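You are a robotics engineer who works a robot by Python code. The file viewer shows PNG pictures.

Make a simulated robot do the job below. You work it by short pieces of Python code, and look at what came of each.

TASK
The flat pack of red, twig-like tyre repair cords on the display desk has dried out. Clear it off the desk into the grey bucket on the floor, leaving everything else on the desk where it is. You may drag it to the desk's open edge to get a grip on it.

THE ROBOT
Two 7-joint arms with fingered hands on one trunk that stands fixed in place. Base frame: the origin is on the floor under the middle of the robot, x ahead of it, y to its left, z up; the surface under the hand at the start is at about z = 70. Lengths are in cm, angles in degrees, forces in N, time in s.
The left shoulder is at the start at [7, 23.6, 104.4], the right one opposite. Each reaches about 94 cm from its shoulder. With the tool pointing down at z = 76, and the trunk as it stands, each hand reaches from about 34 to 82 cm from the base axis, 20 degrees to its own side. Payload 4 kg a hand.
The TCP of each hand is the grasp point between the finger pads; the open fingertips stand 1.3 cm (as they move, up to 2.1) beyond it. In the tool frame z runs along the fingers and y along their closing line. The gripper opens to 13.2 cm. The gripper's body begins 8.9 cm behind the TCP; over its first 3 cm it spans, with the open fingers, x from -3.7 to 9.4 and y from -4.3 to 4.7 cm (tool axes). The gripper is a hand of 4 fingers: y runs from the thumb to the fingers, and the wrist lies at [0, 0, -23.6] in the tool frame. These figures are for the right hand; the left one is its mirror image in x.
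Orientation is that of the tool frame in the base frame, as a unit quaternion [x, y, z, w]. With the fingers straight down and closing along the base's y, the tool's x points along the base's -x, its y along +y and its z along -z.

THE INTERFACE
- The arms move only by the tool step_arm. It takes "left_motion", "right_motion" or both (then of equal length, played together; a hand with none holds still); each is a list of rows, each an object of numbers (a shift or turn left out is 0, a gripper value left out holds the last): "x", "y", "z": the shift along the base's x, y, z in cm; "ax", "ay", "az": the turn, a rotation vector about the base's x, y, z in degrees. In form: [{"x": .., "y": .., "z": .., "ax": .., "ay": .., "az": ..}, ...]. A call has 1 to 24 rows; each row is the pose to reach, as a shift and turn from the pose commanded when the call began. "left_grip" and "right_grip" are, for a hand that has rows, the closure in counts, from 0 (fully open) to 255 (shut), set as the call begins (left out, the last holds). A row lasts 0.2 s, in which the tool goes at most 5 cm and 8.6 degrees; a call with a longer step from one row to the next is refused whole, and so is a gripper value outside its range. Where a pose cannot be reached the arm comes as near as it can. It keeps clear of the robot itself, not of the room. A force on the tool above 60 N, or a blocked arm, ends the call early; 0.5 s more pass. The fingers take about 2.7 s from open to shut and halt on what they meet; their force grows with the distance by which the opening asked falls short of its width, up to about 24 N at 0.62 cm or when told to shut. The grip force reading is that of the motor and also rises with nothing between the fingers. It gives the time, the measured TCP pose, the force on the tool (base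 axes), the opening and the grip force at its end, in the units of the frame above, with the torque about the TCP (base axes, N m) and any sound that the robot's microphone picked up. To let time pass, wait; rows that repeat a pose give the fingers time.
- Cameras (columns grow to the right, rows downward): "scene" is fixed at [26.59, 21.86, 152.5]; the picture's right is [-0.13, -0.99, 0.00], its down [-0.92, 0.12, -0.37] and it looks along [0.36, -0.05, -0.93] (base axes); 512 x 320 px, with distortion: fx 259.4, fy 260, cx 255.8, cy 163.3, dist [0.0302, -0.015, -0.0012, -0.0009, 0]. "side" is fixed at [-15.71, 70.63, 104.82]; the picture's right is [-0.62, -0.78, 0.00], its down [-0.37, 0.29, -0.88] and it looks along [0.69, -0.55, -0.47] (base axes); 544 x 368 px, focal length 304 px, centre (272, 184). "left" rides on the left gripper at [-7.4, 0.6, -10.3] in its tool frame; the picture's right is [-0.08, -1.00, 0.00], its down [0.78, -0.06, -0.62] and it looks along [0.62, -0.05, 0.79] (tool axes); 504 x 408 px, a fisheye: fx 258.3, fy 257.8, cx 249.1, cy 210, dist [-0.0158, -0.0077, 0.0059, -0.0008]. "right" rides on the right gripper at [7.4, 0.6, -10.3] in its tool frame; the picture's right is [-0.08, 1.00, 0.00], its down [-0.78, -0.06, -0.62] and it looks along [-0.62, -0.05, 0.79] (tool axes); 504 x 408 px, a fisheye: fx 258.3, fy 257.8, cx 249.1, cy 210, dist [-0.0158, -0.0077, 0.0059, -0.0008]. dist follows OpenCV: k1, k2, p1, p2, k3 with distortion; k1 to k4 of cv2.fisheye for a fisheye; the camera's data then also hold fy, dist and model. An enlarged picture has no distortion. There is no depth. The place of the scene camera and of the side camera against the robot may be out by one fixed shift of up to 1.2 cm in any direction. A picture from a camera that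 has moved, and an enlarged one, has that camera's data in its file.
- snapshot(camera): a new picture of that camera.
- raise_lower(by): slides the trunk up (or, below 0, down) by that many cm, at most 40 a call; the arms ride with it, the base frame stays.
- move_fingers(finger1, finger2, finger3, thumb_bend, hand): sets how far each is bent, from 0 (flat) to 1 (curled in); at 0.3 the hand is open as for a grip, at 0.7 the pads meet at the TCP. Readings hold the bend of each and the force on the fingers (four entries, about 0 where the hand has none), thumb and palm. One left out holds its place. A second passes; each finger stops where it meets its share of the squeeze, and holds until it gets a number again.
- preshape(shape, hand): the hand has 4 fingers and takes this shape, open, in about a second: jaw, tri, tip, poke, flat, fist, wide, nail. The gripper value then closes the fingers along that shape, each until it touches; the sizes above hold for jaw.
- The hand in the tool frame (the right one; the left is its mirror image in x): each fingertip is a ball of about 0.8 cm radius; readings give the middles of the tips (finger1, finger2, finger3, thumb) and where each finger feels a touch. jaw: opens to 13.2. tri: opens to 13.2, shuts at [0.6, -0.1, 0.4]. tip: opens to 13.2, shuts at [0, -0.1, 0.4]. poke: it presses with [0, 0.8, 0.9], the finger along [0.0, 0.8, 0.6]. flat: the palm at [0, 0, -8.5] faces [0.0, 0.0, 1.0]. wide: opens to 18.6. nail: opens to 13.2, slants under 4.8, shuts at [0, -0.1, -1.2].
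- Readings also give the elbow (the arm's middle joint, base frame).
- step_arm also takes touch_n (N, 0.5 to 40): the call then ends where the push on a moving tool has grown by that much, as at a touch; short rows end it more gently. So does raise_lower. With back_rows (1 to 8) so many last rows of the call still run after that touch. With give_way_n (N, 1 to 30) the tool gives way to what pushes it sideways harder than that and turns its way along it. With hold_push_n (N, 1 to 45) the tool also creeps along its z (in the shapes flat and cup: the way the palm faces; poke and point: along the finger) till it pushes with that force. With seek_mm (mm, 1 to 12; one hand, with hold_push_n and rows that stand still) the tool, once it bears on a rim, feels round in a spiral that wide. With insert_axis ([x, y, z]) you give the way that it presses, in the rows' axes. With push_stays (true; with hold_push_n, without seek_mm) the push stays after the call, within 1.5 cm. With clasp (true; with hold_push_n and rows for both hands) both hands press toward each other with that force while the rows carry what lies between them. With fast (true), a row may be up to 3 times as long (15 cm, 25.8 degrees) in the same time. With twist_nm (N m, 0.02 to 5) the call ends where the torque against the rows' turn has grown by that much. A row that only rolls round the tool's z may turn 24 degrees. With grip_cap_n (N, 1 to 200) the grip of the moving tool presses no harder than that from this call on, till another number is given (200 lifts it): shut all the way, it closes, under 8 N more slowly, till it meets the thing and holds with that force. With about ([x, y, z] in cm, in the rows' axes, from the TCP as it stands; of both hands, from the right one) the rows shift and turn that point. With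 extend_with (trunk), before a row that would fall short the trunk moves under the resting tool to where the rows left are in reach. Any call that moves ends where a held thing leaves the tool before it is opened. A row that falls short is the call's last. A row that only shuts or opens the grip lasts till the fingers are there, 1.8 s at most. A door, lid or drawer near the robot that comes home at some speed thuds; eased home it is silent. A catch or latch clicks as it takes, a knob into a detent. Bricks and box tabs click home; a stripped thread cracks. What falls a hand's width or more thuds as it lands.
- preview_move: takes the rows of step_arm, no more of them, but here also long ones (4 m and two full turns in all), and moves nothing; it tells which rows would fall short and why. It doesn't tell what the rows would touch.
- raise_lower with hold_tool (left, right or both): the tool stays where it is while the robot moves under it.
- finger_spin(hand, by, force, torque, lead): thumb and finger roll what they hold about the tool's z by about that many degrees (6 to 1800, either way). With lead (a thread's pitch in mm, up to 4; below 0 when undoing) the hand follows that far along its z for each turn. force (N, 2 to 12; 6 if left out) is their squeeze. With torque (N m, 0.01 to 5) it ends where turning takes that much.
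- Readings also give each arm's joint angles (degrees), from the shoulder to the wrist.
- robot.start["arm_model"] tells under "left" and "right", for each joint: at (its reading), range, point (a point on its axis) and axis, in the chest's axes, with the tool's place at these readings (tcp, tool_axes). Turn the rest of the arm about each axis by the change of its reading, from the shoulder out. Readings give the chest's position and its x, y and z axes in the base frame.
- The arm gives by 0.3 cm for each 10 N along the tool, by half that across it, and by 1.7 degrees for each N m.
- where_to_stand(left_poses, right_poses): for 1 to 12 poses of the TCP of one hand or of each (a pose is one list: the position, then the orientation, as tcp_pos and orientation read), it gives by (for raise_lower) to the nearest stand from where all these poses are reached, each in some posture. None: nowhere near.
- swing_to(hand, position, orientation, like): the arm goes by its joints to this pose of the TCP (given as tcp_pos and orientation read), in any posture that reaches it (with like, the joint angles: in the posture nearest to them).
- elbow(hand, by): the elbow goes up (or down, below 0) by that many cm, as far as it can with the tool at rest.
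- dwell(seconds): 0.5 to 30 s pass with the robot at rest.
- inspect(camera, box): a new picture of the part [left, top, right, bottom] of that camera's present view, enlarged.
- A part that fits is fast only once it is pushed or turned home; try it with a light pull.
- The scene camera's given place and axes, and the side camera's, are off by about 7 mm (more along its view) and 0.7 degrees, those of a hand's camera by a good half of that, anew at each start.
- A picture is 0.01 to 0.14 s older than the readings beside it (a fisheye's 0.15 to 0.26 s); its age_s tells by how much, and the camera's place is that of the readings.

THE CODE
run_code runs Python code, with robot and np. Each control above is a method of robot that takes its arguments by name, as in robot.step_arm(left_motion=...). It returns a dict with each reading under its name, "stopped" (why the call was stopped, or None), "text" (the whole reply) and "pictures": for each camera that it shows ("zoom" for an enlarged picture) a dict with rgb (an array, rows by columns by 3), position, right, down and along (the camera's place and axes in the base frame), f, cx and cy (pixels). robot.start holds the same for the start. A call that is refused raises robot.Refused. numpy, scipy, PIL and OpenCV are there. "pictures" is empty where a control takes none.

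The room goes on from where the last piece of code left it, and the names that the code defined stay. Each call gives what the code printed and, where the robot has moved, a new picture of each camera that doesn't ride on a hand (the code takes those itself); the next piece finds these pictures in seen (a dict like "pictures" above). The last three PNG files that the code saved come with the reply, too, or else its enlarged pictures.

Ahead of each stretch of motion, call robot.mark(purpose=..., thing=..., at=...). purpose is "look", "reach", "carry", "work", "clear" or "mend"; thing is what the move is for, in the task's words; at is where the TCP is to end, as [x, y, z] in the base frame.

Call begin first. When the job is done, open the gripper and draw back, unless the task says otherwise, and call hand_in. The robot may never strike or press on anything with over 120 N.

Request:
begin()

```text
The code runs in /workdir/runs/start0.
time: 0.0
left_tcp_pos: [54.69, 39.03, 99.05]
left_orientation: [0.0, 1.0, 0.0, 0.0]
left_ft_force: [-0.5, 0.7, -0.8]
left_wrist_torque: [0.0, -0.01, -0.02]
left_width: 13.17
left_grip_force: 0.1
left_shape: jaw
left_bend: [0.3, 0.3, 0.3, 0.3]
left_finger forces: [0.0, 0.0, 0.0, 0.1, 0.0, 0.0]
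left_fingertips: [[-2.36, 7.44, 0.45], [0.02, 7.41, 0.49], [2.33, 7.42, 0.53], [-0.01, -7.58, 0.38]]
left_joint angles: [-30.8, 146.3, 30.7, 82.0, -81.7, 47.2, -153.7]
left_elbow: [24.53, 41.47, 128.6]
right_tcp_pos: [54.65, -3.51, 97.85]
right_orientation: [0.0, 1.0, -0.001, -0.001]
right_ft_force: [-0.2, -0.4, -0.2]
right_wrist_torque: [0.01, -0.02, 0.03]
right_width: 13.18
right_grip_force: 0.0
right_shape: jaw
right_bend: [0.3, 0.3, 0.3, 0.3]
right_finger forces: [0.1, 0.0, 0.1, 0.0, 0.0, 0.0]
right_fingertips: [[2.3, 7.4, 0.54], [0.04, 7.37, 0.53], [-2.34, 7.37, 0.57], [-0.04, -7.49, 0.35]]
right_joint angles: [132.9, 6.5, -113.6, 78.0, -83.7, 44.9, 64.9]
right_elbow: [33.34, -24.55, 127.14]
trunk travel left (down, up): [-52.3, 41.7]
chest position: [0.4, 0.15, 104.45]
chest axes: [[1.0, 0.0004, -0.0037], [-0.0004, 1.0, -0.0012], [0.0037, 0.0012, 1.0]]
at 0 s; pictures: scene, side
```

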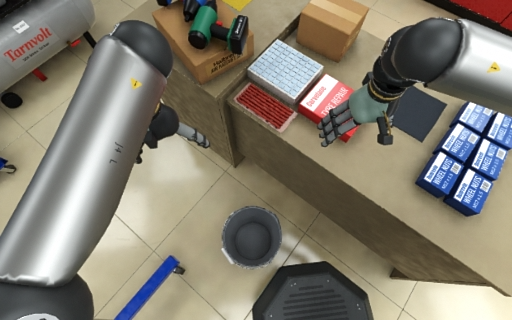

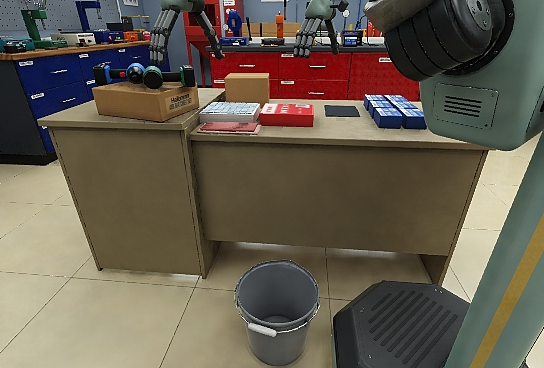

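```python
from PIL import Image
import cv2
print(robot.start.keys())
print({k:{kk:vv for kk,vv in v.items() if kk!='rgb'} for k,v in robot.start['pictures'].items()})
z1=robot.inspect(camera='scene',box=[210,40,350,150])
z2=robot.inspect(camera='side',box=[170,85,320,165])
print(z1['text']); 
print({k:{kk:vv for kk,vv in v.items() if kk!='rgb'} for k,v in z1['pictures'].items()}, z1['pictures']['zoom']['rgb'].shape)
print({k:{kk:vv for kk,vv in v.items() if kk!='rgb'} for k,v in z2['pictures'].items()}, z2['pictures']['zoom']['rgb'].shape)
```

```text
dict_keys(['stopped', 'text', 'time', 'left_tcp_pos', 'left_orientation', 'left_ft_force', 'left_wrist_torque', 'left_width', 'left_grip_force', 'left_shape', 'left_bend', 'left_finger forces', 'left_fingertips', 'left_joint angles', 'left_elbow', 'right_tcp_pos', 'right_orientation', 'right_ft_force', 'right_wrist_torque', 'right_width', 'right_grip_force', 'right_shape', 'right_bend', 'right_finger forces', 'right_fingertips', 'right_joint angles', 'right_elbow', 'trunk travel left (down, up)', 'chest position', 'chest axes', 'pictures', 'arm_model'])
{'scene': {'position': array([ 26.59,  21.86, 152.5 ]), 'right': array([-0.1271, -0.9919,  0.    ]), 'down': array([-0.9229,  0.1182, -0.3663]), 'along': array([ 0.3633, -0.0466, -0.9305]), 'f': 259.4, 'cx': 255.8, 'cy': 163.3, 'fy': 260.0, 'dist': array([ 0.0302, -0.015 , -0.0012, -0.0009,  0.    ]), 'model': 'radial', 'age_s': 0.114}, 'right': {'position': array([ 47.23,  -2.93, 108.2 ]), 'right': array([ 0.076 ,  0.9971, -0.001 ]), 'down': array([ 0.7852, -0.0592,  0.6163]), 'along': array([ 0.6145, -0.0476, -0.7875]), 'f': 258.3, 'cx': 249.1, 'cy': 210.0, 'fy': 257.8, 'dist': array([-0.0158, -0.0077,  0.0059, -0.0008]), 'model': 'fisheye', 'age_s': 0.199}, 'left': {'position':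 array([ 62.1 ,  39.59, 109.37]), 'right': array([ 7.770e-02, -9.969e-01, -4.000e-04]), 'down': array([-0.784 , -0.0613,  0.6177]), 'along': array([-0.6158, -0.0477, -0.7864]), 'f': 258.3, 'cx': 249.1, 'cy': 210.0, 'fy': 257.8, 'dist': array([-0.0158, -0.0077,  0.0059, -0.0008]), 'model': 'fisheye', 'age_s': 0.187}, 'side': {'position': array([-15.71,  70.63, 104.82]), 'right': array([-0.624 , -0.7814,  0.    ]), 'down': array([-0.3676,  0.2936, -0.8824]), 'along': array([ 0.6895, -0.5507, -0.4705]), 'f': 303.6, 'cx': 272.0, 'cy': 184.0, 'age_s': 0.099}}
2.94 times; it has an f, cx and cy of its own
{'zoom': {'position': array([ 26.59,  21.86, 152.5 ]), 'right': array([-0.1271, -0.9919,  0.    ]), 'down': array([-0.9229,  0.1182, -0.3663]), 'along': array([ 0.3633, -0.0466, -0.9305]), 'f': 762.2, 'cx': 185.0, 'cy': 358.6, 'age_s': 0.114}} (320, 512, 3)
{'zoom': {'position': array([-15.71,  70.63, 104.82]), 'right': array([-0.624 , -0.7814,  0.    ]), 'down': array([-0.3676,  0.2936, -0.8824]), 'along': array([ 0.6895, -0.5507, -0.4705]), 'f': 1101.1, 'cx': 369.9, 'cy': 398.0, 'age_s': 0.099}} (368, 544, 3)
at 0 s; pictures: 002_zoom.png, 003_zoom.png
```

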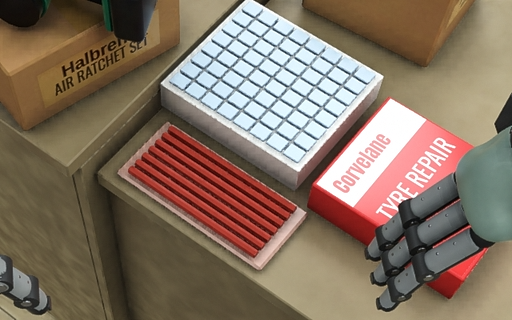

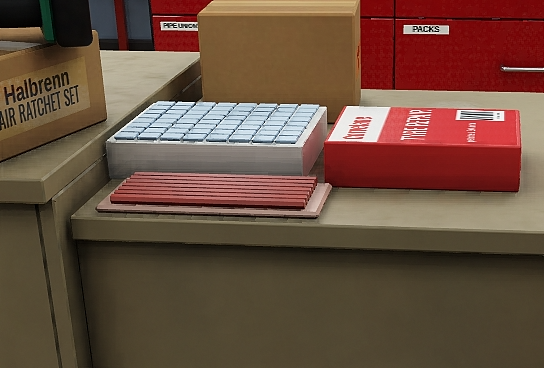

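```python
def save(p,name,s=1):
    im=Image.fromarray(p['rgb'])
    if s!=1: im=im.resize((im.width*s,im.height*s),Image.LANCZOS)
    im.save(name)
zA=robot.inspect(camera='scene',box=[222,75,308,140])['pictures']['zoom']
zB=robot.inspect(camera='side',box=[185,100,275,155])['pictures']['zoom']
pr=robot.snapshot(camera='right')['pictures']['right']
pl=robot.snapshot(camera='left')['pictures']['left']
save(zA,'a.png',2); save(zB,'b.png',2)
Image.fromarray(np.hstack([pl['rgb'],pr['rgb']])).save('c.png')
for p in (zA,zB): print({k:v for k,v in p.items() if k!='rgb'})
```

```text
{'position': array([ 26.59,  21.86, 152.5 ]), 'right': array([-0.1271, -0.9919,  0.    ]), 'down': array([-0.9229,  0.1182, -0.3663]), 'along': array([ 0.3633, -0.0466, -0.9305]), 'f': 1287.2, 'cx': 210.3, 'cy': 435.1, 'age_s': 0.114}
{'position': array([-15.71,  70.63, 104.82]), 'right': array([-0.624 , -0.7814,  0.    ]), 'down': array([-0.3676,  0.2936, -0.8824]), 'along': array([ 0.6895, -0.5507, -0.4705]), 'f': 1835.2, 'cx': 525.9, 'cy': 525.5, 'age_s': 0.099}
at 0 s; pictures: a.png, b.png, c.png
```

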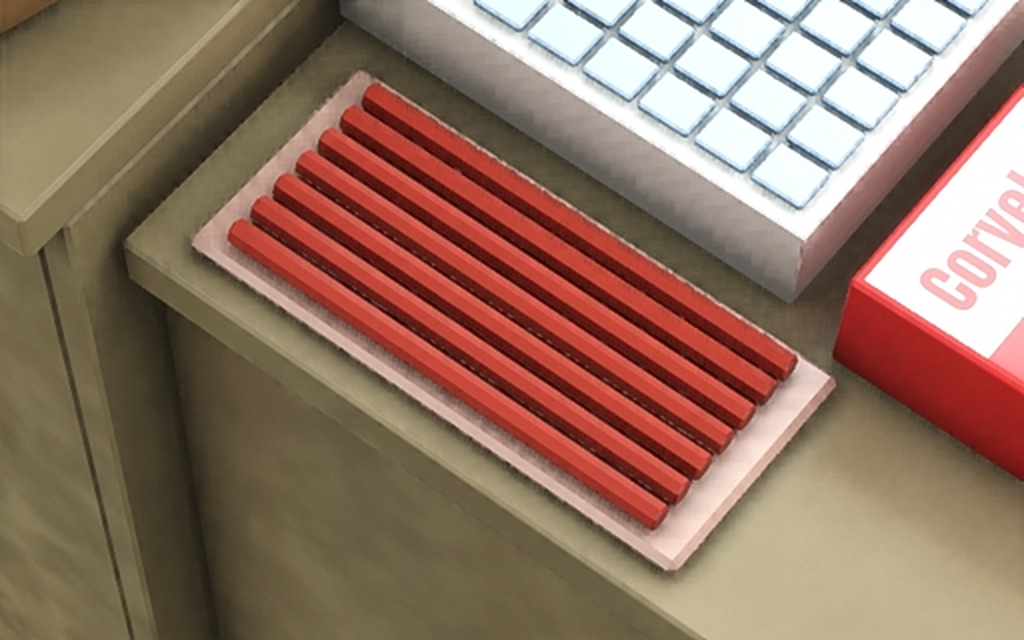

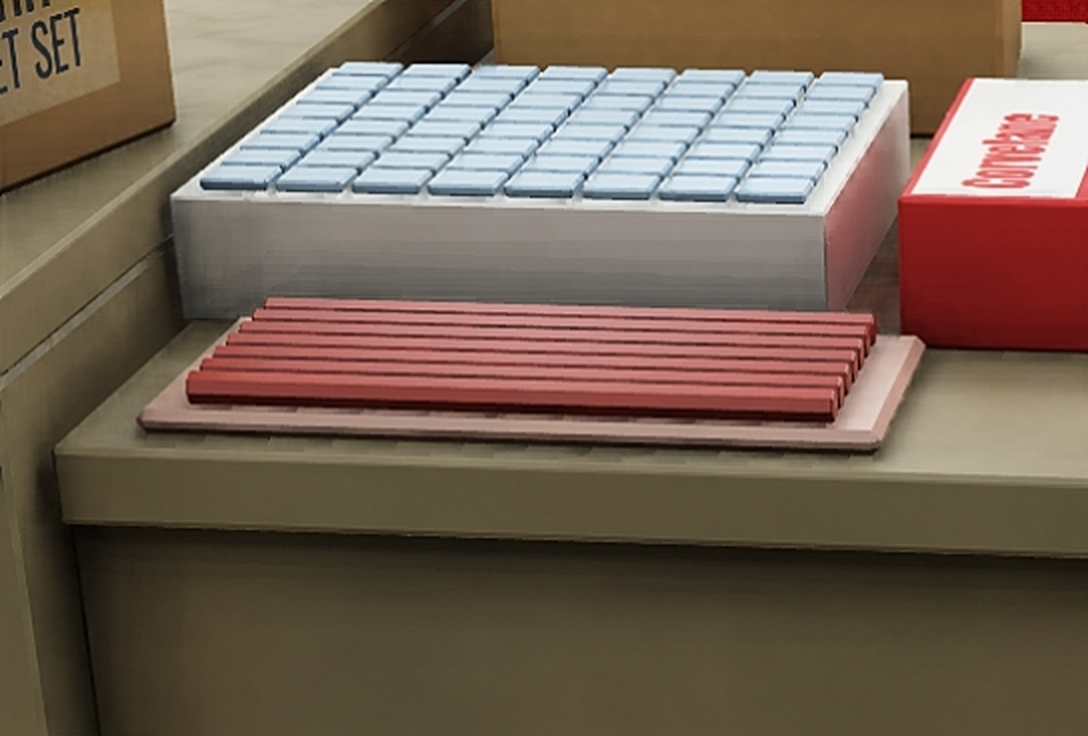

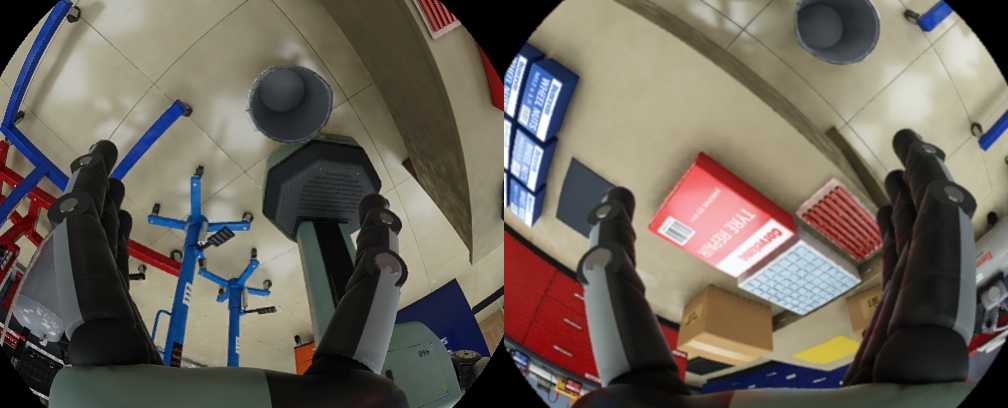

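```python
def ray(p,u,v):
    fx=p['f']; fy=p.get('fy',fx)
    if p.get('model')=='fisheye':
        K=np.array([[fx,0,p['cx']],[0,fy,p['cy']],[0,0,1]])
        xy=cv2.fisheye.undistortPoints(np.array([[[u,v]]],float),K,np.array(p['dist']))[0,0]
    elif p.get('model')=='radial':
        K=np.array([[fx,0,p['cx']],[0,fy,p['cy']],[0,0,1]])
        xy=cv2.undistortPoints(np.array([[[u,v]]],float),K,np.array(p['dist']))[0,0]
    else: xy=[(u-p['cx'])/fx,(v-p['cy'])/fy]
    d=xy[0]*np.array(p['right'])+xy[1]*np.array(p['down'])+np.array(p['along'])
    return np.array(p['position'],float),d/np.linalg.norm(d)
def tri(*rs):
    A=np.zeros((3,3));b=np.zeros(3)
    for o,d in rs:
        M=np.eye(3)-np.outer(d,d);A+=M;b+=M@o
    x=np.linalg.solve(A,b)
    return x,[round(float(np.linalg.norm(np.cross(x-o,d))),2) for o,d in rs]
def onz(r,z):
    o,d=r; return o+d*(z-o[2])/d[2]
np.set_printoptions(precision=2,suppress=True)
pts={'NL':((193,243),(137,420)),'NR':((672,570),(882,445)),'FR':((836,381),(925,342)),'FL':((360,70),(243,318)),'desk':((126,243),(54,448)),
'cordNL':((236,222),(188,372)),'cordNR':((664,505),(836,390)),'cordFR':((797,358),(876,315)),'cordFL':((374,84),(268,298)),
'trayTopR':((806,236),(824,214)),'redTop':((853,280),(900,197)),'redBot':((833,356),(902,342))}
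for k,(a,b) in pts.items():
    ra=ray(zA,a[0]/2,a[1]/2); rb=ray(zB,b[0]/2,b[1]/2)
    print(k,*tri(ra,rb), onz(ra,70), onz(rb,70))
zC=robot.inspect(camera='scene',box=[205,195,305,280])['pictures']['zoom']
zD=robot.inspect(camera='side',box=[205,245,365,368])['pictures']['zoom']
zE=robot.inspect(camera='right',box=[270,150,400,290])['pictures']['zoom']
save(zC,'a.png',2); save(zD,'b.png',2); save(zE,'c.png',2)
```

```text
NL [87.21 23.75 68.27] [0.82, 0.82] [85.37 23.07 70.  ] [83.49 26.24 70.  ]
NR [70.44  7.51 68.58] [0.71, 0.71] [69.2   7.25 70.  ] [67.81 10.27 70.  ]
FR [77.76  0.16 68.58] [0.9, 0.9] [76.25 -0.1  70.  ] [75.05  3.27 70.  ]
FL [94.47 16.3  68.41] [0.8, 0.8] [92.57 15.8  70.  ] [90.83 18.91 70.  ]
desk [87.88 26.33 67.74] [0.76, 0.76] [85.69 25.6  70.  ] [82.65 29.29 70.  ]
cordNL [87.06 21.97 69.5 ] [0.79, 0.79] [86.11 21.34 70.  ] [86.77 22.91 70.  ]
cordNR [72.54  7.61 69.78] [0.76, 0.76] [71.87  7.1  70.  ] [72.84  8.31 70.  ]
cordFR [78.3   1.72 69.64] [0.9, 0.9] [77.41  1.16 70.  ] [78.36  2.77 70.  ]
cordFL [93.03 15.96 69.34] [0.87, 0.87] [91.84 15.34 70.  ] [92.33 17.21 70.  ]
trayTopR [82.01  1.04 72.04] [0.92, 0.92] [82.71 -0.15 70.  ] [89.3  -2.97 70.  ]
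redTop [79.25 -0.05 73.01] [0.92, 0.92] [80.54 -1.56 70.  ] [89.44 -6.4  70.  ]
redBot [79.14  0.02 68.21] [0.96, 0.96] [77.33 -0.19 70.  ] [75.5   3.84 70.  ]
at 0 s; pictures: a.png, b.png, c.png
```

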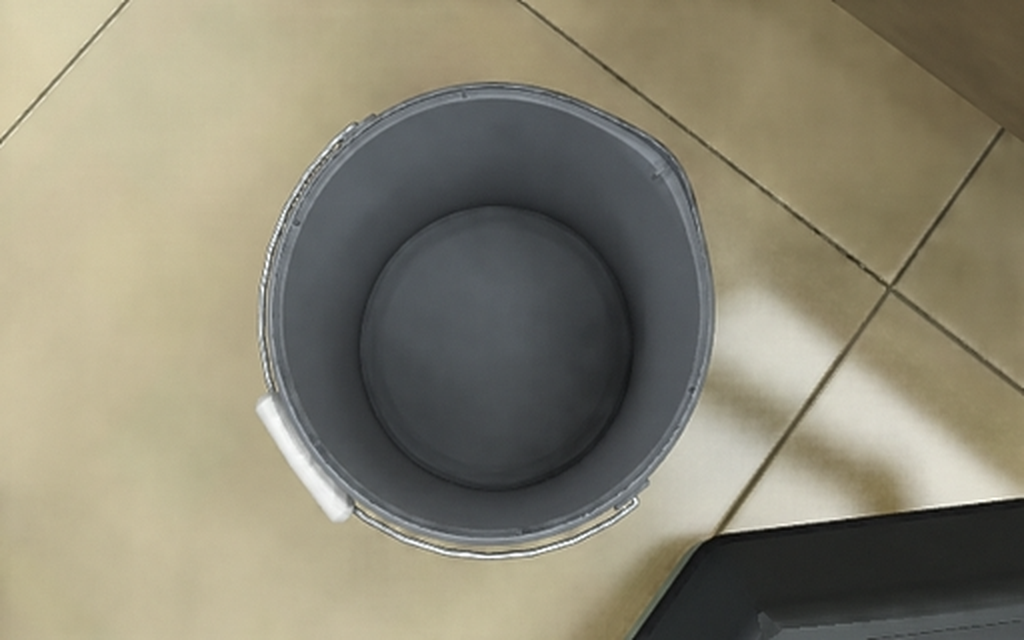

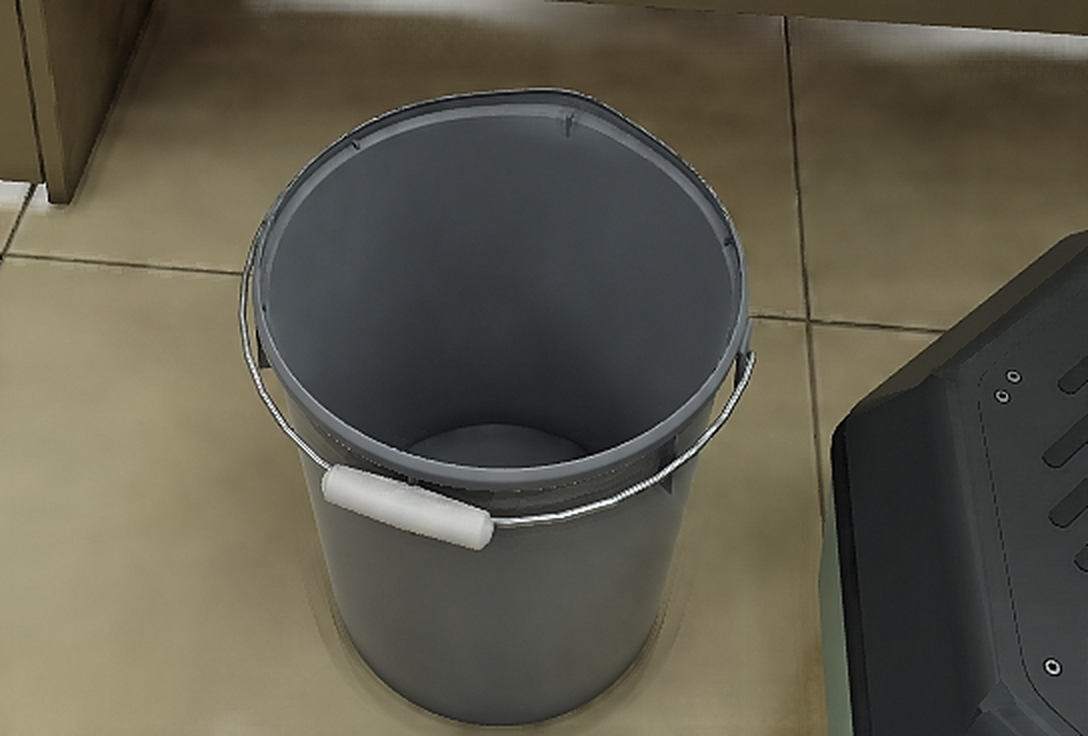

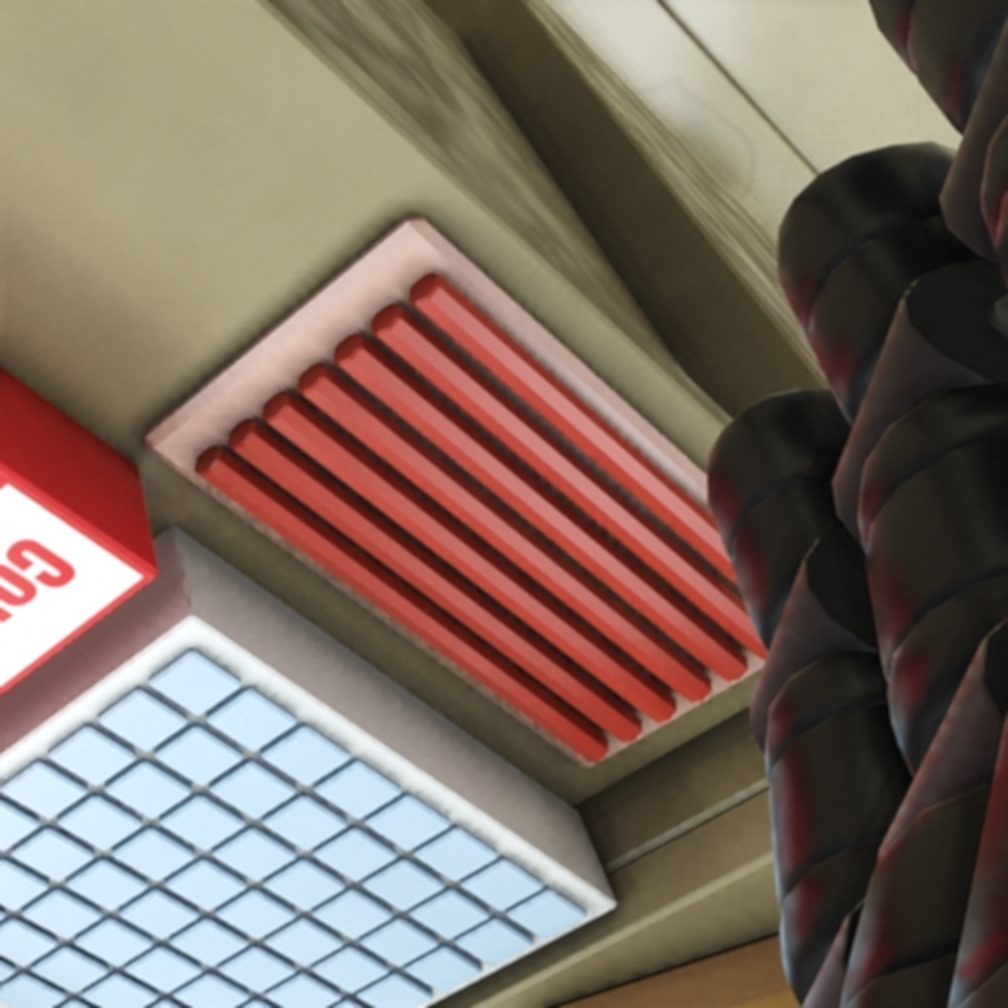

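```python
zF=robot.inspect(camera='right',box=[190,0,400,130])['pictures']['zoom']
zG=robot.inspect(camera='left',box=[390,0,504,110])['pictures']['zoom']
zH=robot.inspect(camera='left',box=[230,40,390,170])['pictures']['zoom']
save(zF,'a.png',2); save(zG,'b.png',2); save(zH,'c.png',2)
print(zF['rgb'].shape,zG['rgb'].shape,zH['rgb'].shape,zE['rgb'].shape)
for p in (zE,zF,zG,zH): print({k:v for k,v in p.items() if k!='rgb'})
print(robot.start['arm_model'])
```

```text
(504, 504, 3) (504, 504, 3) (504, 504, 3) (504, 504, 3)
{'position': array([ 47.23,  -2.93, 108.2 ]), 'right': array([ 0.08,  1.  , -0.  ]), 'down': array([ 0.79, -0.06,  0.62]), 'along': array([ 0.61, -0.05, -0.79]), 'f': 786.5, 'cx': -53.4, 'cy': 213.5, 'age_s': 0.199}
{'position': array([ 47.23,  -2.93, 108.2 ]), 'right': array([ 0.08,  1.  , -0.  ]), 'down': array([ 0.79, -0.06,  0.62]), 'along': array([ 0.61, -0.05, -0.79]), 'f': 398.3, 'cx': 124.3, 'cy': 581.1, 'age_s': 0.199}
{'position': array([ 62.1 ,  39.59, 109.37]), 'right': array([ 0.08, -1.  , -0.  ]), 'down': array([-0.78, -0.06,  0.62]), 'along': array([-0.62, -0.05, -0.79]), 'f': 299.8, 'cx': -139.2, 'cy': 642.8, 'age_s': 0.187}
{'position': array([ 62.1 ,  39.59, 109.37]), 'right': array([ 0.08, -1.  , -0.  ]), 'down': array([-0.78, -0.06,  0.62]), 'along': array([-0.62, -0.05, -0.79]), 'f': 599.7, 'cx': 52.8, 'cy': 571.5, 'age_s': 0.187}
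{'left': {'at': [-30.81, 146.33, 30.73, 81.98, -81.72, 47.24, -153.68], 'range': [[-66.0, 170.0], [-23.0, 147.0], [-147.0, 147.0], [2.0, 144.0], [-84.0, 84.0], [-115.0, 115.0], [-172.0, 172.0]], 'point': [[6.62, 16.1, 0.07], [6.62, 23.43, 0.08], [11.03, 29.19, 7.55], [24.11, 41.32, 24.38], [51.22, 33.6, 24.1], [53.81, 38.77, 18.8], [53.85, 38.78, 13.3]], 'axis': [[0.0, -1.0, -0.0012], [0.8607, 0.0006, -0.5091], [-0.4237, -0.5536, -0.717], [0.1972, 0.7162, -0.6695], [-0.2961, -0.6075, -0.7371], [-0.8964, 0.4431, -0.0051], [-0.0065, -0.0017, 1.0]], 'slides': [False, False, False, False, False, False, False], 'tcp': [53.96, 38.81, -4.83], 'tool_axes': [[-1.0, -0.0002, -0.0065], [-0.0002, 1.0, 0.0017], [0.0065, 0.0017, -1.0]]}, 'right': {'at': [132.92, 6.49, -113.59, 78.0, -83.68, 44.93, 64.9], 'range': [[-66.0, 170.0], [-23.0, 147.0], [-147.0, 147.0], [2.0, 144.0], [-84.0, 84.0], [-115.0, 115.0], [-172.0, 172.0]], 'point': [[6.62, -16.35, 0.03], [6.62, -23.68, 0.02], [14.17, -24.86, 7.1], [32.9, -24.77, 22.92], [48.7, -1.42, 23.08], [53.75, -3.77, 17.55], [53.78, -3.76, 12.05]], 'axis': [[0.0, -1.0, -0.0012], [0.6836, 0.0009, -0.7298], [0.7251, -0.1139, 0.6791], [-0.5935, 0.3967, 0.7003], [0.6367, -0.3008, 0.71], [0.4241, 0.9056, 0.0035], [0.0063, 0.0009, -1.0]], 'slides': [False, False, False, False, False, False, False], 'tcp': [53.9, -3.75, -6.08], 'tool_axes': [[-1.0, -0.0001, -0.0063], [-0.0001, 1.0, 0.0009], [0.0063, 0.0009, -1.0]]}}
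at 0 s; pictures: a.png, b.png, c.png
```

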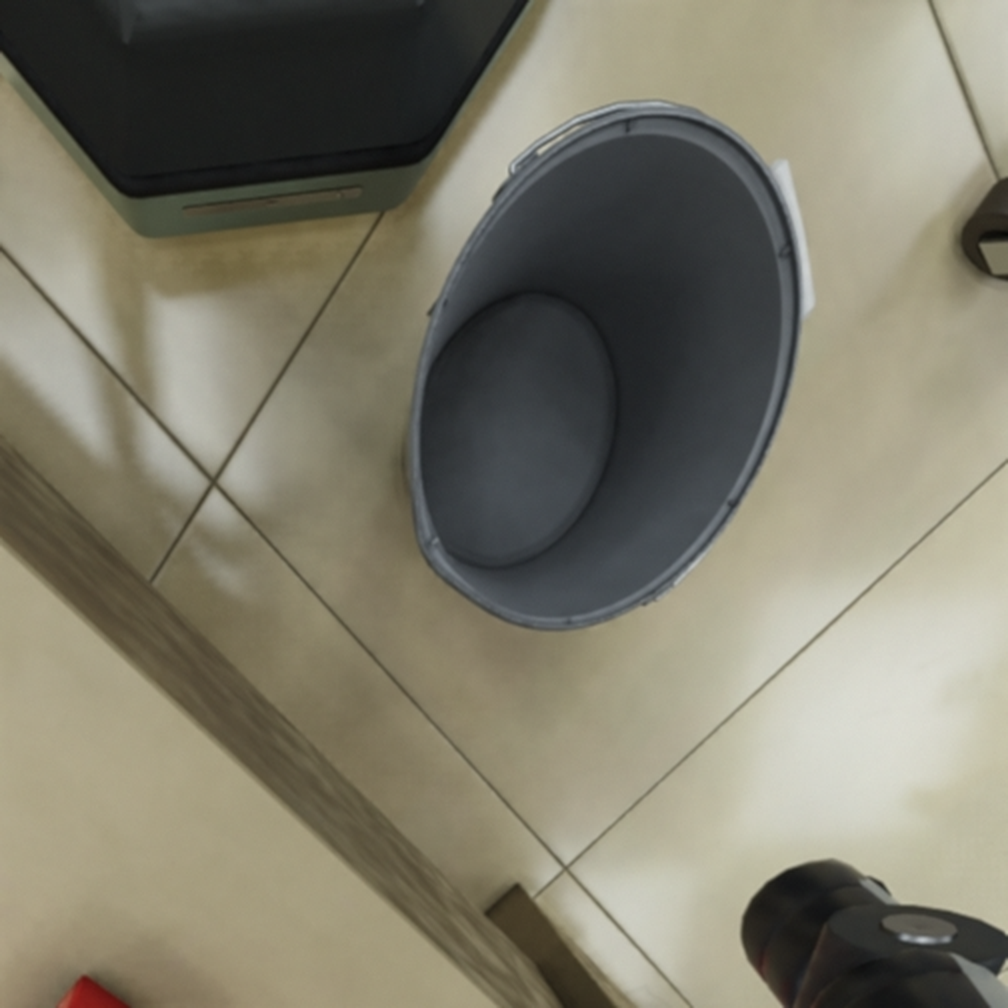

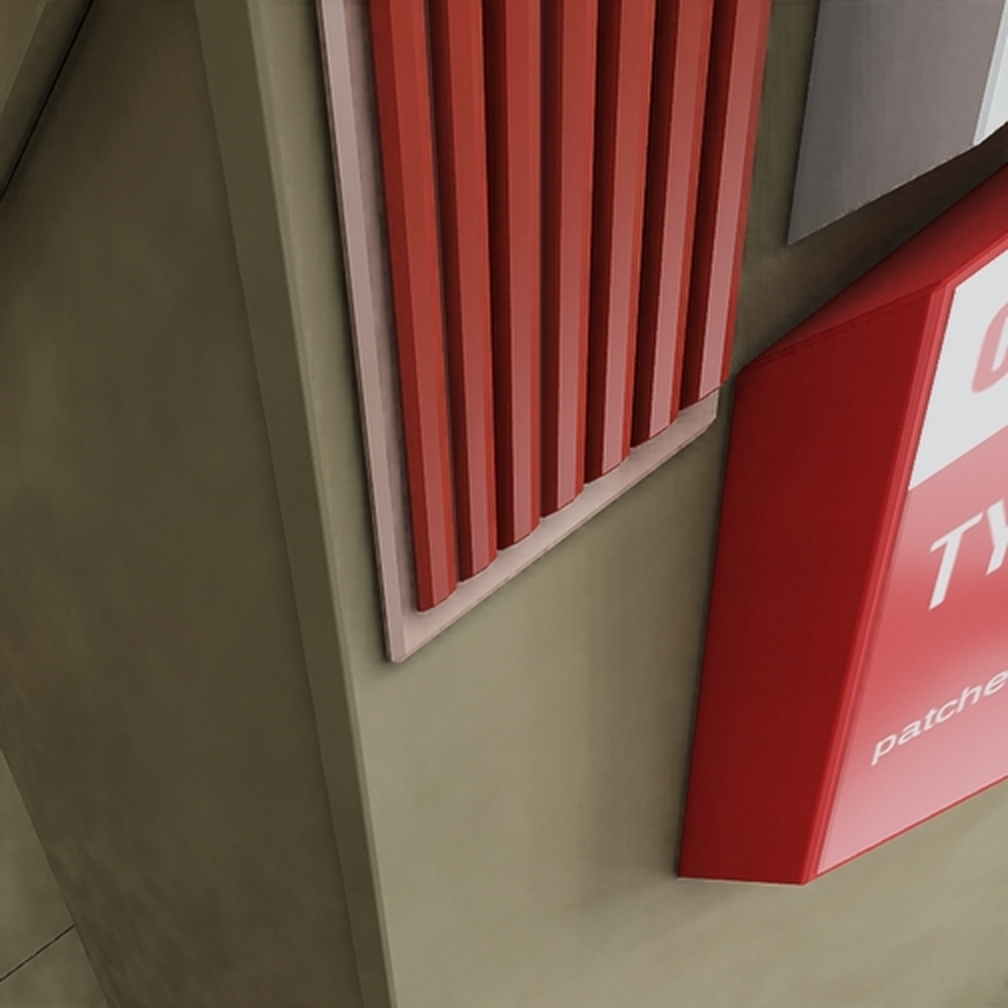

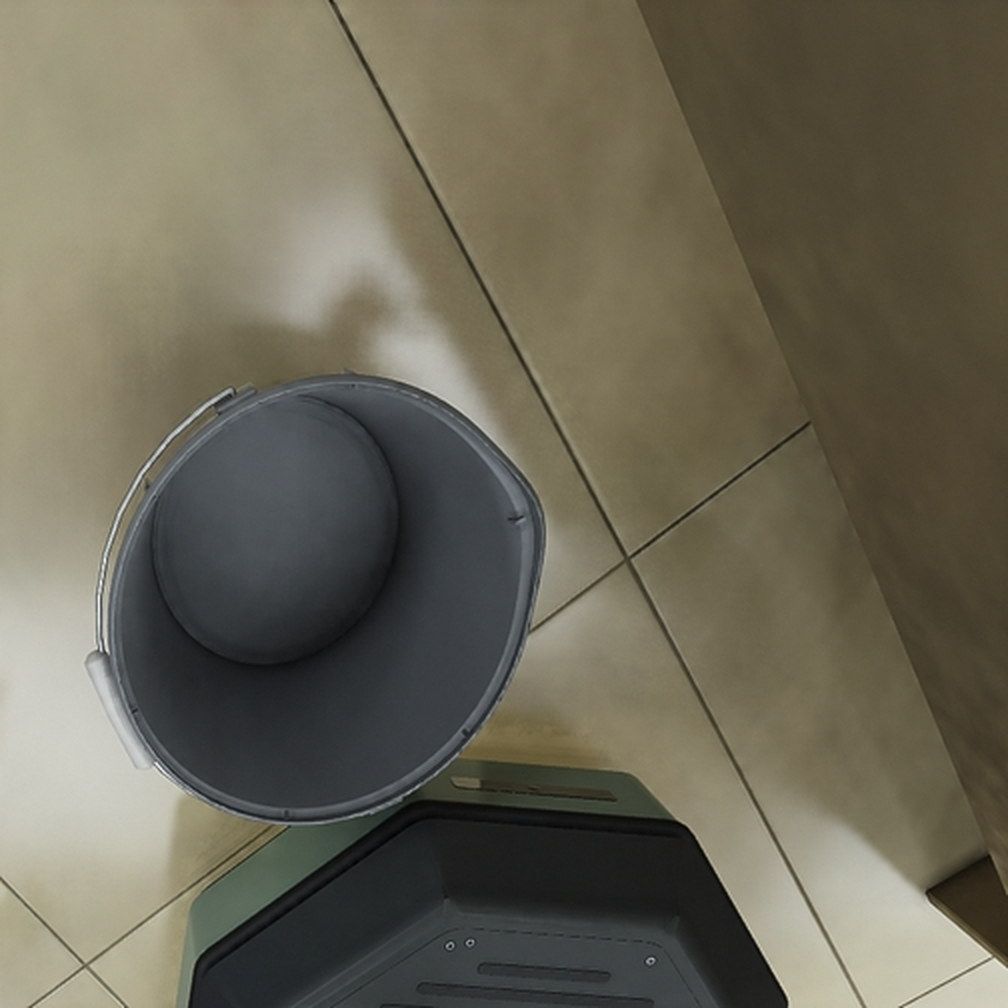

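```python
from scipy.optimize import least_squares
from scipy.spatial.transform import Rotation as Rot
Z={'A':(zA,0),'C':(zC,0),'B':(zB,1),'D':(zD,1),'E':(zE,2),'F':(zF,2),'G':(zG,3),'H':(zH,3)}
obs={'NR':dict(A=(672,570),B=(882,445),E=(415,219),G=(396,661)),
'FR':dict(A=(836,381),B=(925,342),E=(146,438),G=(716,418)),
'FL':dict(A=(360,70),B=(243,318),E=(588,767)),
'NL':dict(A=(193,243),B=(137,420)),
'desk':dict(A=(126,243),B=(54,448)),
'deskB':dict(A=(130,278),B=(63,521)),
'cordNR':dict(A=(662,505),B=(834,388),E=(428,282)),
'cordFR':dict(A=(795,358),B=(874,315),E=(210,457)),
'cordFL':dict(A=(374,84),B=(268,298),E=(598,758)),
'cordNL':dict(A=(236,222),B=(188,372)),
'trayTopR':dict(A=(806,236),B=(824,214),E=(190,617)),
'trayBotR':dict(A=(793,302),E=(174,527),G=(789,244)),
'redTop':dict(A=(853,280),B=(900,197),E=(156,573),G=(938,287)),
'redBot':dict(A=(833,356),E=(137,462),G=(738,374)),
'tile1':dict(C=(889,288),D=(808,320),F=(214,481),H=(627,558)),
'tile2':dict(F=(566,867),D=(4,256)),
'na':dict(C=(660,174),D=(570,122),F=(435,542),H=(517,518)),
'nb':dict(C=(693,389),D=(728,242),F=(445,304),H=(466,732)),
'nc':dict(C=(464,94),D=(356,145),F=(569,621),H=(352,385)),
'nd':dict(C=(297,223),D=(264,309),F=(732,504)),
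'ne':dict(C=(316,442),F=(785,251),H=(135,710)),
'nf':dict(C=(524,531),F=(629,125),H=(287,812))}
names=list(obs)
def corr(p,c):
    q=dict(p); R=Rot.from_rotvec(np.radians(c[3:])).as_matrix()
    q['position']=np.array(p['position'])+c[:3]
    for k in('right','down','along'): q[k]=R@np.array(p[k])
    return q
def proj(p,X):
    d=np.array(X)-p['position']; z=d@p['along']
    return np.array([p['cx']+p['f']*(d@p['right'])/z,p['cy']+p.get('fy',p['f'])*(d@p['down'])/z])
X0=np.array([tri(*[ray(Z[k][0],u/2,v/2) for k,(u,v) in obs[n].items()])[0] for n in names])
def res(x):
    C=x[:24].reshape(4,6);X=x[24:].reshape(-1,3);r=[]
    cz={k:corr(p,C[i]) for k,(p,i) in Z.items()}
    for n,P in zip(names,X):
        for k,uv in obs[n].items():
            r+=list((proj(cz[k],P)-np.array(uv)/2)/(1.5 if k!='G' else 3))
        if n.startswith('tile'): r.append(P[2]/0.05)
    sp=[0.7,0.7,0.3,0.3]; sr=[0.5,0.5,0.3,0.3]
    for i in range(4): r+=list(C[i,:3]/sp[i])+list(C[i,3:]/sr[i])
    return np.array(r)
s=least_squares(res,np.r_[np.zeros(24),X0.ravel()],loss='soft_l1')
C=s.x[:24].reshape(4,6);P=dict(zip(names,s.x[24:].reshape(-1,3)))
print(C, np.sqrt(np.mean(s.fun**2)))
for n in names: print(n,P[n])
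```

```text
[[-0.14  1.12 -0.2   0.2  -0.59  0.86]
 [ 0.05  0.52  0.61  0.04 -0.47 -0.18]
 [ 0.02 -0.14 -0.41 -0.03  0.18 -0.12]
 [-0.   -0.06  0.17 -0.18  0.06  0.17]] 0.6149044167494655
NR [69.99  9.28 70.51]
FR [77.1   2.14 70.61]
FL [93.07 18.16 70.83]
NL [85.96 25.41 70.6 ]
desk [86.59 27.94 70.1 ]
deskB [86.58 28.   67.81]
cordNR [71.69  9.54 71.84]
cordFR [77.32  3.89 71.76]
cordFL [91.56 17.87 71.77]
cordNL [85.81 23.66 71.8 ]
trayTopR [81.11  3.09 74.14]
trayBotR [80.83  3.14 70.39]
redTop [78.4   1.95 75.01]
redBot [78.36  1.97 70.21]
tile1 [42.02 -6.31  0.  ]
tile2 [84.51 36.27 -0.  ]
na [48.29 11.94 25.07]
nb [34.86 11.73 25.49]
nc [54.64 23.9  25.59]
nd [47.7  35.27 25.48]
ne [34.32 35.06 25.48]
nf [27.85 23.11 25.47]
at 0 s; pictures: none, as the robot has not moved
```

```python
U=np.array([1,1,0])/2**.5; N=np.array([-1,1,0])/2**.5; UP=np.array([0,0,1.])
def un(p): return np.array([p@U,p@N,p[2]])
def W(u,n,z): return u*U+n*N+z*UP
for n in names[:14]: print(n,un(P[n]))
cz={k:corr(p,C[i]) for k,(p,i) in Z.items()}
# bucket bottom & rim
def fitc(pts):
    pts=np.array(pts)[:,:2];A=np.c_[2*pts,np.ones(len(pts))];b=(pts**2).sum(1);s=np.linalg.lstsq(A,b,rcond=None)[0];return s[:2],np.sqrt(s[2]+s[0]**2+s[1]**2)
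for z in (0.5,1,2):
  print('bottom',z,fitc([onz(ray(cz['C'],u/2,v/2),z) for u,v in[(360,348),(497,205),(633,348),(497,492)]]),fitc([onz(ray(cz['H'],u/2,v/2),z) for u,v in[(152,530),(266,665),(399,515),(345,408)]]))
print('rim',fitc([P[k] for k in('na','nb','nc','nd','ne','nf')]))
# desk edge in several cameras
for k,pp in {'A':[(126,243),(400,440),(690,638)],'B':[(54,448),(500,462),(1085,487)],'G':[(243,0),(297,400),(393,1000)],'F':[(0,540),(300,810),(510,1000)],'E':[(260,0),(450,190),(700,415)]}.items():
    print(k,[un(onz(ray(cz[k],u/2,v/2),70.1)) for u,v in pp])
print('cab',un(tri(ray(cz['A'],22/2,222/2),ray(corr(z2['pictures']['zoom'],C[1]),41,181))[0]))
AM=robot.start['arm_model']['left']
CH0=np.array(robot.start['chest position']);CA=np.array(robot.start['chest axes']).T
def fk(q,dz=0,full=False):
    R=np.eye(3);t=np.zeros(3);pts=[]
    for i in range(7):
        p=np.array(AM['point'][i]);a=np.array(AM['axis'][i]);a=a/np.linalg.norm(a)
        pts.append(CA@(R@p+t)+CH0+dz*UP)
        Ri=Rot.from_rotvec(a*np.radians(q[i]-AM['at'][i])).as_matrix()
        t=R@(p-Ri@p)+t;R=R@Ri
    pos=CA@(R@np.array(AM['tcp'])+t)+CH0+dz*UP;Rt=CA@R@np.array(AM['tool_axes']).T
    return (pos,Rt,pts) if full else (pos,Rt)
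print(fk(AM['at']))
lo,hi=np.array(AM['range']).T
def ik(pos,R,q0,dz=0,w=0.002):
    def f(q):
        p,Rt=fk(q,dz);return np.r_[p-pos,np.degrees(Rot.from_matrix(Rt@R.T).as_rotvec())*0.5,w*(q-q0)]
    s=least_squares(f,np.clip(q0,lo+1.01,hi-1.01),bounds=(lo+1,hi-1));return s.x,np.linalg.norm(s.fun[:6])
def ori(beta,pitch):
    ps=np.radians(-45+beta);th=np.radians(pitch)
    z=np.array([np.cos(th)*np.cos(ps),np.cos(th)*np.sin(ps),-np.sin(th)]);x=np.array([-np.sin(ps),np.cos(ps),0]);return np.c_[x,np.cross(z,x),z]
TIP=np.array([0,7.4,0.5])
Rd=ori(30,55);pd=W(62,-50.3,72.6)-Rd@TIP
Rp=ori(25,0);pp_=W(59,-38.5,71)
rng=np.random.default_rng(0)
for nm,(p,R) in {'drag':(pd,Rd),'pinch':(pp_,Rp)}.items():
    print(nm,p)
    L=[]
    for i in range(25):
        q,e=ik(p,R,rng.uniform(lo,hi))
        if e<0.1: L.append((fk(q,full=True)[2][3],q))
    for e,q in sorted(L,key=lambda a:a[0][2]): print(e.round(0),q.round(0))
```

```text
NR [ 56.05 -42.93  70.51]
FR [ 56.03 -53.01  70.61]
FL [ 78.65 -52.96  70.83]
NL [ 78.75 -42.81  70.6 ]
desk [ 80.98 -41.47  70.1 ]
deskB [ 81.02 -41.43  67.81]
cordNR [ 57.44 -43.94  71.84]
cordFR [ 57.42 -51.92  71.76]
cordFL [ 77.38 -52.1   71.77]
cordNL [ 77.41 -43.95  71.8 ]
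trayTopR [ 59.54 -55.17  74.14]
trayBotR [ 59.38 -54.94  70.39]
redTop [ 56.82 -54.06  75.01]
redBot [ 56.8  -54.02  70.21]
bottom 0.5 (array([41.23, 23.6 ]), np.float64(10.212403575497515)) (array([41.3, 23.5]), np.float64(10.233892203951813))
bottom 1 (array([41.18, 23.6 ]), np.float64(10.178765967952193)) (array([41.4 , 23.57]), np.float64(10.186966676811906))
bottom 2 (array([41.08, 23.59]), np.float64(10.111490752861934)) (array([41.59, 23.72]), np.float64(10.093115622531885))
rim (array([41.26, 23.49]), np.float64(13.439511531784726))
A [array([ 80.95, -41.47,  70.1 ]), array([ 67.29, -41.18,  70.1 ]), array([ 54.04, -41.23,  70.1 ])]
B [array([ 80.98, -41.47,  70.1 ]), array([ 67.19, -41.42,  70.1 ]), array([ 49.57, -40.77,  70.1 ])]
G [array([ 76.45, -41.32,  70.1 ]), array([ 66.94, -41.18,  70.1 ]), array([ 38.43, -41.47,  70.1 ])]
F [array([ 24.09, -41.59,  70.1 ]), array([ 39.04, -41.29,  70.1 ]), array([ 53.59, -41.03,  70.1 ])]
E [array([ 48.4 , -41.63,  70.1 ]), array([ 56.41, -41.87,  70.1 ]), array([ 68.4 , -41.73,  70.1 ])]
cab [ 81.8  -37.51  74.97]
(array([54.33, 38.98, 99.37]), array([[-1., -0.,  0.],
       [-0.,  1.,  0.],
       [-0.,  0., -1.]]))
drag [73.28  9.92 68.77]
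[27. 14. 77.] [ 31. -15.  -5.  82.  34. -78. -41.]
[30. 24. 78.] [ 35.   2. -10.  80. -46. -75.  43.]
[27. 13. 78.] [ 32. -18.  -3.  81.  41. -76. -50.]
[27. 12. 79.] [ 33. -19.  -2.  80.  45. -75. -55.]
[36. 35. 89.] [ 58.  24. -54.  77. -61. -45.  95.]
[38. 37. 97.] [ 77.  28. -86.  79. -53. -28. 114.]
[ 40.  32. 110.] [ 103.   18. -132.   82.  -32.  -10.  141.]
[ 40.  32. 111.] [ 105.   17. -135.   83.  -29.   -9.  144.]
pinch [68.94 14.5  71.  ]
[11. 24. 70.] [  2.   0.   3.  95. -23.  -6.   3.]
[12. 30. 70.] [  3.  11. -10.  96. -11.  -4.  12.]
[12. 31. 71.] [  3.  13. -11.  96.  -9.  -4.  14.]
[14. 12. 72.] [  8. -22.  30.  92. -47. -16. -17.]
[20. 44. 79.] [ 23.  40. -58.  95.  29.  -8.  43.]
[23. 45. 83.] [ 35.  44. -77.  94.  39. -12.  51.]
[24. 46. 84.] [ 39.  44. -83.  93.  41. -13.  53.]
[25. 46. 84.] [ 41.  44. -86.  93.  43. -14.  54.]
[27. 46. 86.] [ 47.  44. -95.  92.  47. -16.  58.]
[27. 46. 87.] [ 50.  44. -99.  92.  49. -18.  59.]
[33. 43. 92.] [  68.   39. -128.   90.   61.  -28.   71.]
[34. 42. 93.] [  72.   36. -135.   89.   65.  -31.   74.]
[ 40.  15. 100.] [ 87. -18. 146.  86.  78. -90. 135.]
[ 40.  15. 100.] [ 87. -18. 146.  86.  78. -90. 135.]
[ 40.  14. 100.] [ 88. -19. 146.  87.  73. -90. 140.]
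at 0 s; pictures: none, as the robot has not moved
```

```python
AML=robot.start['arm_model']['left'];AMR=robot.start['arm_model']['right']
AM=AML
q0=np.array(AML['at'])
for qt in ([35,2,-10,80,-46,-75,43],[58,24,-54,77,-61,-45,95]):
    print([fk(q0+(np.array(qt)-q0)*t)[0].round(0).tolist() for t in np.linspace(0,1,7)])
AM=AMR
print(fk(AM['at']))
for dz in (0,-10):
 for nm,(p,R) in {'drag25':(W(62,-50.3,72.6)-ori(25,55)@TIP,ori(25,55)),'pinch30':(pp_,ori(30,0)),'pinch45':(pp_,ori(45,0))}.items():
    print(nm,p,dz)
    L=[]
    for i in range(12):
        q,e=ik(p,R,rng.uniform(lo,hi),dz)
        if e<0.1: L.append((fk(q,dz,full=True)[2][3],q))
    for e,q in sorted(L,key=lambda a:a[0][2]): print(e.round(0),q.round(0))
```

```text
[[54.0, 39.0, 99.0], [54.0, 56.0, 97.0], [53.0, 66.0, 87.0], [55.0, 66.0, 74.0], [62.0, 55.0, 63.0], [69.0, 34.0, 60.0], [73.0, 10.0, 68.0]]
[[54.0, 39.0, 99.0], [51.0, 57.0, 98.0], [47.0, 67.0, 87.0], [49.0, 65.0, 73.0], [57.0, 52.0, 62.0], [67.0, 32.0, 61.0], [73.0, 10.0, 69.0]]
(array([54.28, -3.59, 98.18]), array([[-1., -0.,  0.],
       [-0.,  1., -0.],
       [-0., -0., -1.]]))
drag25 [73.44 10.44 68.77] 0
[34. -8. 88.] [ 55. -22. -49.  40.  21. -78.  49.]
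[34. -8. 88.] [ 55. -22. -49.  40.  21. -78.  49.]
[34. -8. 88.] [ 55. -22. -49.  40.  21. -78.  49.]
[ 35. -10.  88.] [ 56. -19. -50.  42.   6. -80.  63.]
[ 37. -10.  92.] [ 63. -18. -53.  37. -30. -76.  99.]
pinch30 [68.94 14.5  71.  ] 0
pinch45 [68.94 14.5  71.  ] 0
[22. -8. 77.] [ 25. -22. -54.  52.  56.  -3.  10.]
[22. -8. 77.] [ 25. -22. -54.  52.  56.  -3.  10.]
[22. -8. 77.] [ 25. -22. -54.  52.  56.  -3.  10.]
[22. -8. 77.] [ 25. -22. -54.  52.  56.  -3.  10.]
[22. -8. 77.] [ 25. -22. -54.  52.  56.  -3.  10.]
[22. -8. 77.] [ 25. -22. -55.  52.  56.  -3.  10.]
[ 27. -11.  79.] [ 38. -16. -84.  46.  67. -29.  32.]
[ 38. -12.  94.] [  75.  -15. -134.   63.    7.  -84.  124.]
drag25 [73.44 10.44 68.77] -10
[ 36. -10.  81.] [ 61. -18. -45.  51.  -1. -92.  65.]
[35. -8. 81.] [ 61. -22. -48.  47.  30. -90.  37.]
[35. -8. 81.] [ 61. -22. -48.  47.  30. -90.  37.]
[35. -8. 81.] [ 61. -22. -48.  47.  30. -90.  37.]
[38. -8. 91.] [ 80. -22. -52.  26. -63. -71. 126.]
pinch30 [68.94 14.5  71.  ] -10
[35. -8. 81.] [  68.  -22. -123.   47.   65.  -90.   56.]
[ 38. -11.  85.] [  76.  -16. -119.   61.   23.  -96.   96.]
[ 38. -11.  85.] [  76.  -16. -119.   62.   22.  -96.   96.]
[38. -9. 86.] [  76.  -19. -107.   58.  -41.  -95.  148.]
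pinch45 [68.94 14.5  71.  ] -10
[21. -8. 67.] [ 24. -22. -51.  71.  55. -12.  -7.]
[22. -9. 67.] [ 25. -21. -53.  70.  57. -13.  -5.]
[ 28. -12.  69.] [ 37. -14. -72.  67.  68. -29.   9.]
[ 40. -12.  91.] [  87.  -14. -118.   72.  -49.  -85.  166.]
[38. -8. 92.] [  89.  -22. -124.   67.  -68.  -77. -170.]
at 0 s; pictures: none, as the robot has not moved
```

```python
AM=AML
def quat(R): return Rot.from_matrix(R).as_quat().tolist()
Rd=ori(28,58); tip0=W(62,-50.2,72.6); pd=tip0-Rd@TIP
ppre=pd+np.array([-6,11,15.])
print(pd,ppre,un(ppre))
for seed in ([35,2,-10,80,-46,-75,43],[45,15,-30,80,-58,-60,70],[58,24,-54,77,-61,-45,95],[31,-10,-5,82,0,-78,0]):
    q,e=ik(ppre,Rd,np.array(seed,float));print(q.round(0),round(e,2),fk(q,full=True)[2][3].round(0))
    path=np.array([fk(q0+(q-q0)*t)[0] for t in np.linspace(0,1,9)])
    d=(path[-1]-path[0]);d/=np.linalg.norm(d)
    print('   ',path.round(0).tolist(),np.linalg.norm(np.cross(path-path[0],d),axis=1).max())
    q2,e=ik(pd,Rd,q);print('   drag',q2.round(0),round(e,2))
    q3,e=ik(pp_,ori(30,0),q2);print('   pinch',q3.round(0),round(e,2))
def dropR(yaw,tilt):
    ps=np.radians(yaw);t=np.radians(tilt);y=np.array([np.cos(ps),np.sin(ps),0]);h=np.array([np.sin(ps),-np.cos(ps),0])
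    z=-UP*np.cos(t)+h*np.sin(t);return np.c_[np.cross(y,z),y,z]
for dz in (0,-10,-20):
  for yaw in (-15,15,45,75):
    q,e=ik(np.array([41.3,23.5,19]),dropR(yaw,28),np.array([10,15,-20,60,-20,-50,30.]),dz);print(dz,yaw,q.round(0),round(e,2),fk(q,dz,True)[2][3].round(0))
Rs=Rot.from_quat(robot.start['left_orientation']).as_matrix()
rv=np.degrees(Rot.from_matrix(Rd@Rs.T).as_rotvec());dp=ppre-np.array(robot.start['left_tcp_pos'])
print(robot.preview_move(left_motion=[dict(x=dp[0],y=dp[1],z=dp[2],ax=rv[0],ay=rv[1],az=rv[2])])['text'])
```

```text
[73.08 10.26 69.1 ] [67.08 21.26 84.1 ] [ 62.46 -32.4   84.1 ]
[  42.  -20.   27.  103.  -39. -113.   -1.] 0.0 [31. 13. 82.]
    [[54.0, 39.0, 99.0], [56.0, 51.0, 100.0], [57.0, 61.0, 98.0], [58.0, 66.0, 94.0], [60.0, 68.0, 88.0], [63.0, 64.0, 83.0], [66.0, 54.0, 79.0], [69.0, 39.0, 79.0], [67.0, 21.0, 84.0]] 30.891597019729566
   drag [ 33.  -6.  -3.  82. -23. -83.  12.] 0.0
   pinch [  1.  -7.   6.  96. -21.  -8.  -5.] 0.0
[ 80.  44. -62.  96. -83. -22. 117.] 0.0 [ 34.  46. 101.]
    [[54.0, 39.0, 99.0], [50.0, 52.0, 101.0], [46.0, 60.0, 97.0], [44.0, 63.0, 90.0], [45.0, 60.0, 83.0], [50.0, 53.0, 77.0], [57.0, 44.0, 76.0], [63.0, 32.0, 78.0], [67.0, 21.0, 84.0]] 27.214441393931903
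   drag [ 72.  26. -74.  75. -61. -31. 106.] 0.0
   pinch [ 34.  41. -76.  94.  43. -17.  47.] 0.0
[ 80.  44. -62.  96. -83. -22. 117.] 0.0 [ 34.  46. 101.]
    [[54.0, 39.0, 99.0], [50.0, 52.0, 101.0], [46.0, 60.0, 97.0], [44.0, 63.0, 90.0], [45.0, 60.0, 83.0], [50.0, 53.0, 77.0], [57.0, 44.0, 76.0], [63.0, 32.0, 78.0], [67.0, 21.0, 84.0]] 27.214425299032662
   drag [ 72.  26. -74.  75. -61. -31. 106.] 0.0
   pinch [ 34.  41. -76.  94.  43. -17.  47.] 0.0
[  37.   -9.   10.  105.   -4. -111.  -20.] 0.0 [30. 19. 79.]
    [[54.0, 39.0, 99.0], [57.0, 51.0, 99.0], [60.0, 60.0, 97.0], [62.0, 66.0, 95.0], [64.0, 68.0, 91.0], [65.0, 65.0, 85.0], [68.0, 56.0, 81.0], [69.0, 41.0, 80.0], [67.0, 21.0, 84.0]] 31.278948573108256
   drag [ 31.  -9.  -5.  83.   2. -83. -12.] 0.0
   pinch [  1.  -5.   4.  96. -19.  -8.  -3.] 0.0
0 -15 [ 26.   4.  45.  10.  -0. -51. -55.] 3.76 [24. 28. 74.]
0 15 [ 23.   3.  64.  10.  -0. -43. -44.] 1.56 [22. 28. 73.]
0 45 [ 16.   5.  34.  12. -25. -21.  21.] 0.02 [19. 28. 72.]
0 75 [  2.  -2.  16.  37. -13. -13.  64.] 0.0 [11. 24. 70.]
-10 -15 [ 22.  15.   1.  25. -59. -43.  21.] 0.0 [22. 33. 65.]
-10 15 [  5.  14.   6.  50. -55. -36.  50.] 0.0 [13. 32. 61.]
-10 45 [ -8.   5.  15.  67. -39. -37.  62.] 0.0 [ 5. 27. 60.]
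-10 75 [-14.  -7.  17.  75. -15. -35.  68.] 0.0 [ 2. 20. 60.]
-20 -15 [ 13. -14.  51.  73. -45. -98. -14.] 0.0 [17. 18. 52.]
-20 15 [ -1.  21.   2.  77. -71. -38.  79.] 0.0 [ 9. 36. 52.]
-20 45 [-13.   3.  19.  90. -55. -50.  79.] 0.0 [ 2. 27. 50.]
-20 75 [-20. -13.  19.  99. -20. -52.  70.] 0.0 [-2. 17. 51.]
left hand would fall short: row 1 (row 1: joint 2, 7 at its end (1 is at the shoulder); short by 13.2 cm and 56.0 degrees; another posture of the arm reaches the last pose; with extend_with the robot looks for a place from which the rows are in reach)
left fingertips at the last pose, as now bent (base frame): [[72.5, 17.1, 87.7], [73.2, 19.3, 87.7], [73.9, 21.5, 87.7], [61.0, 23.0, 79.8]]
at 0 s; pictures: scene, side
```

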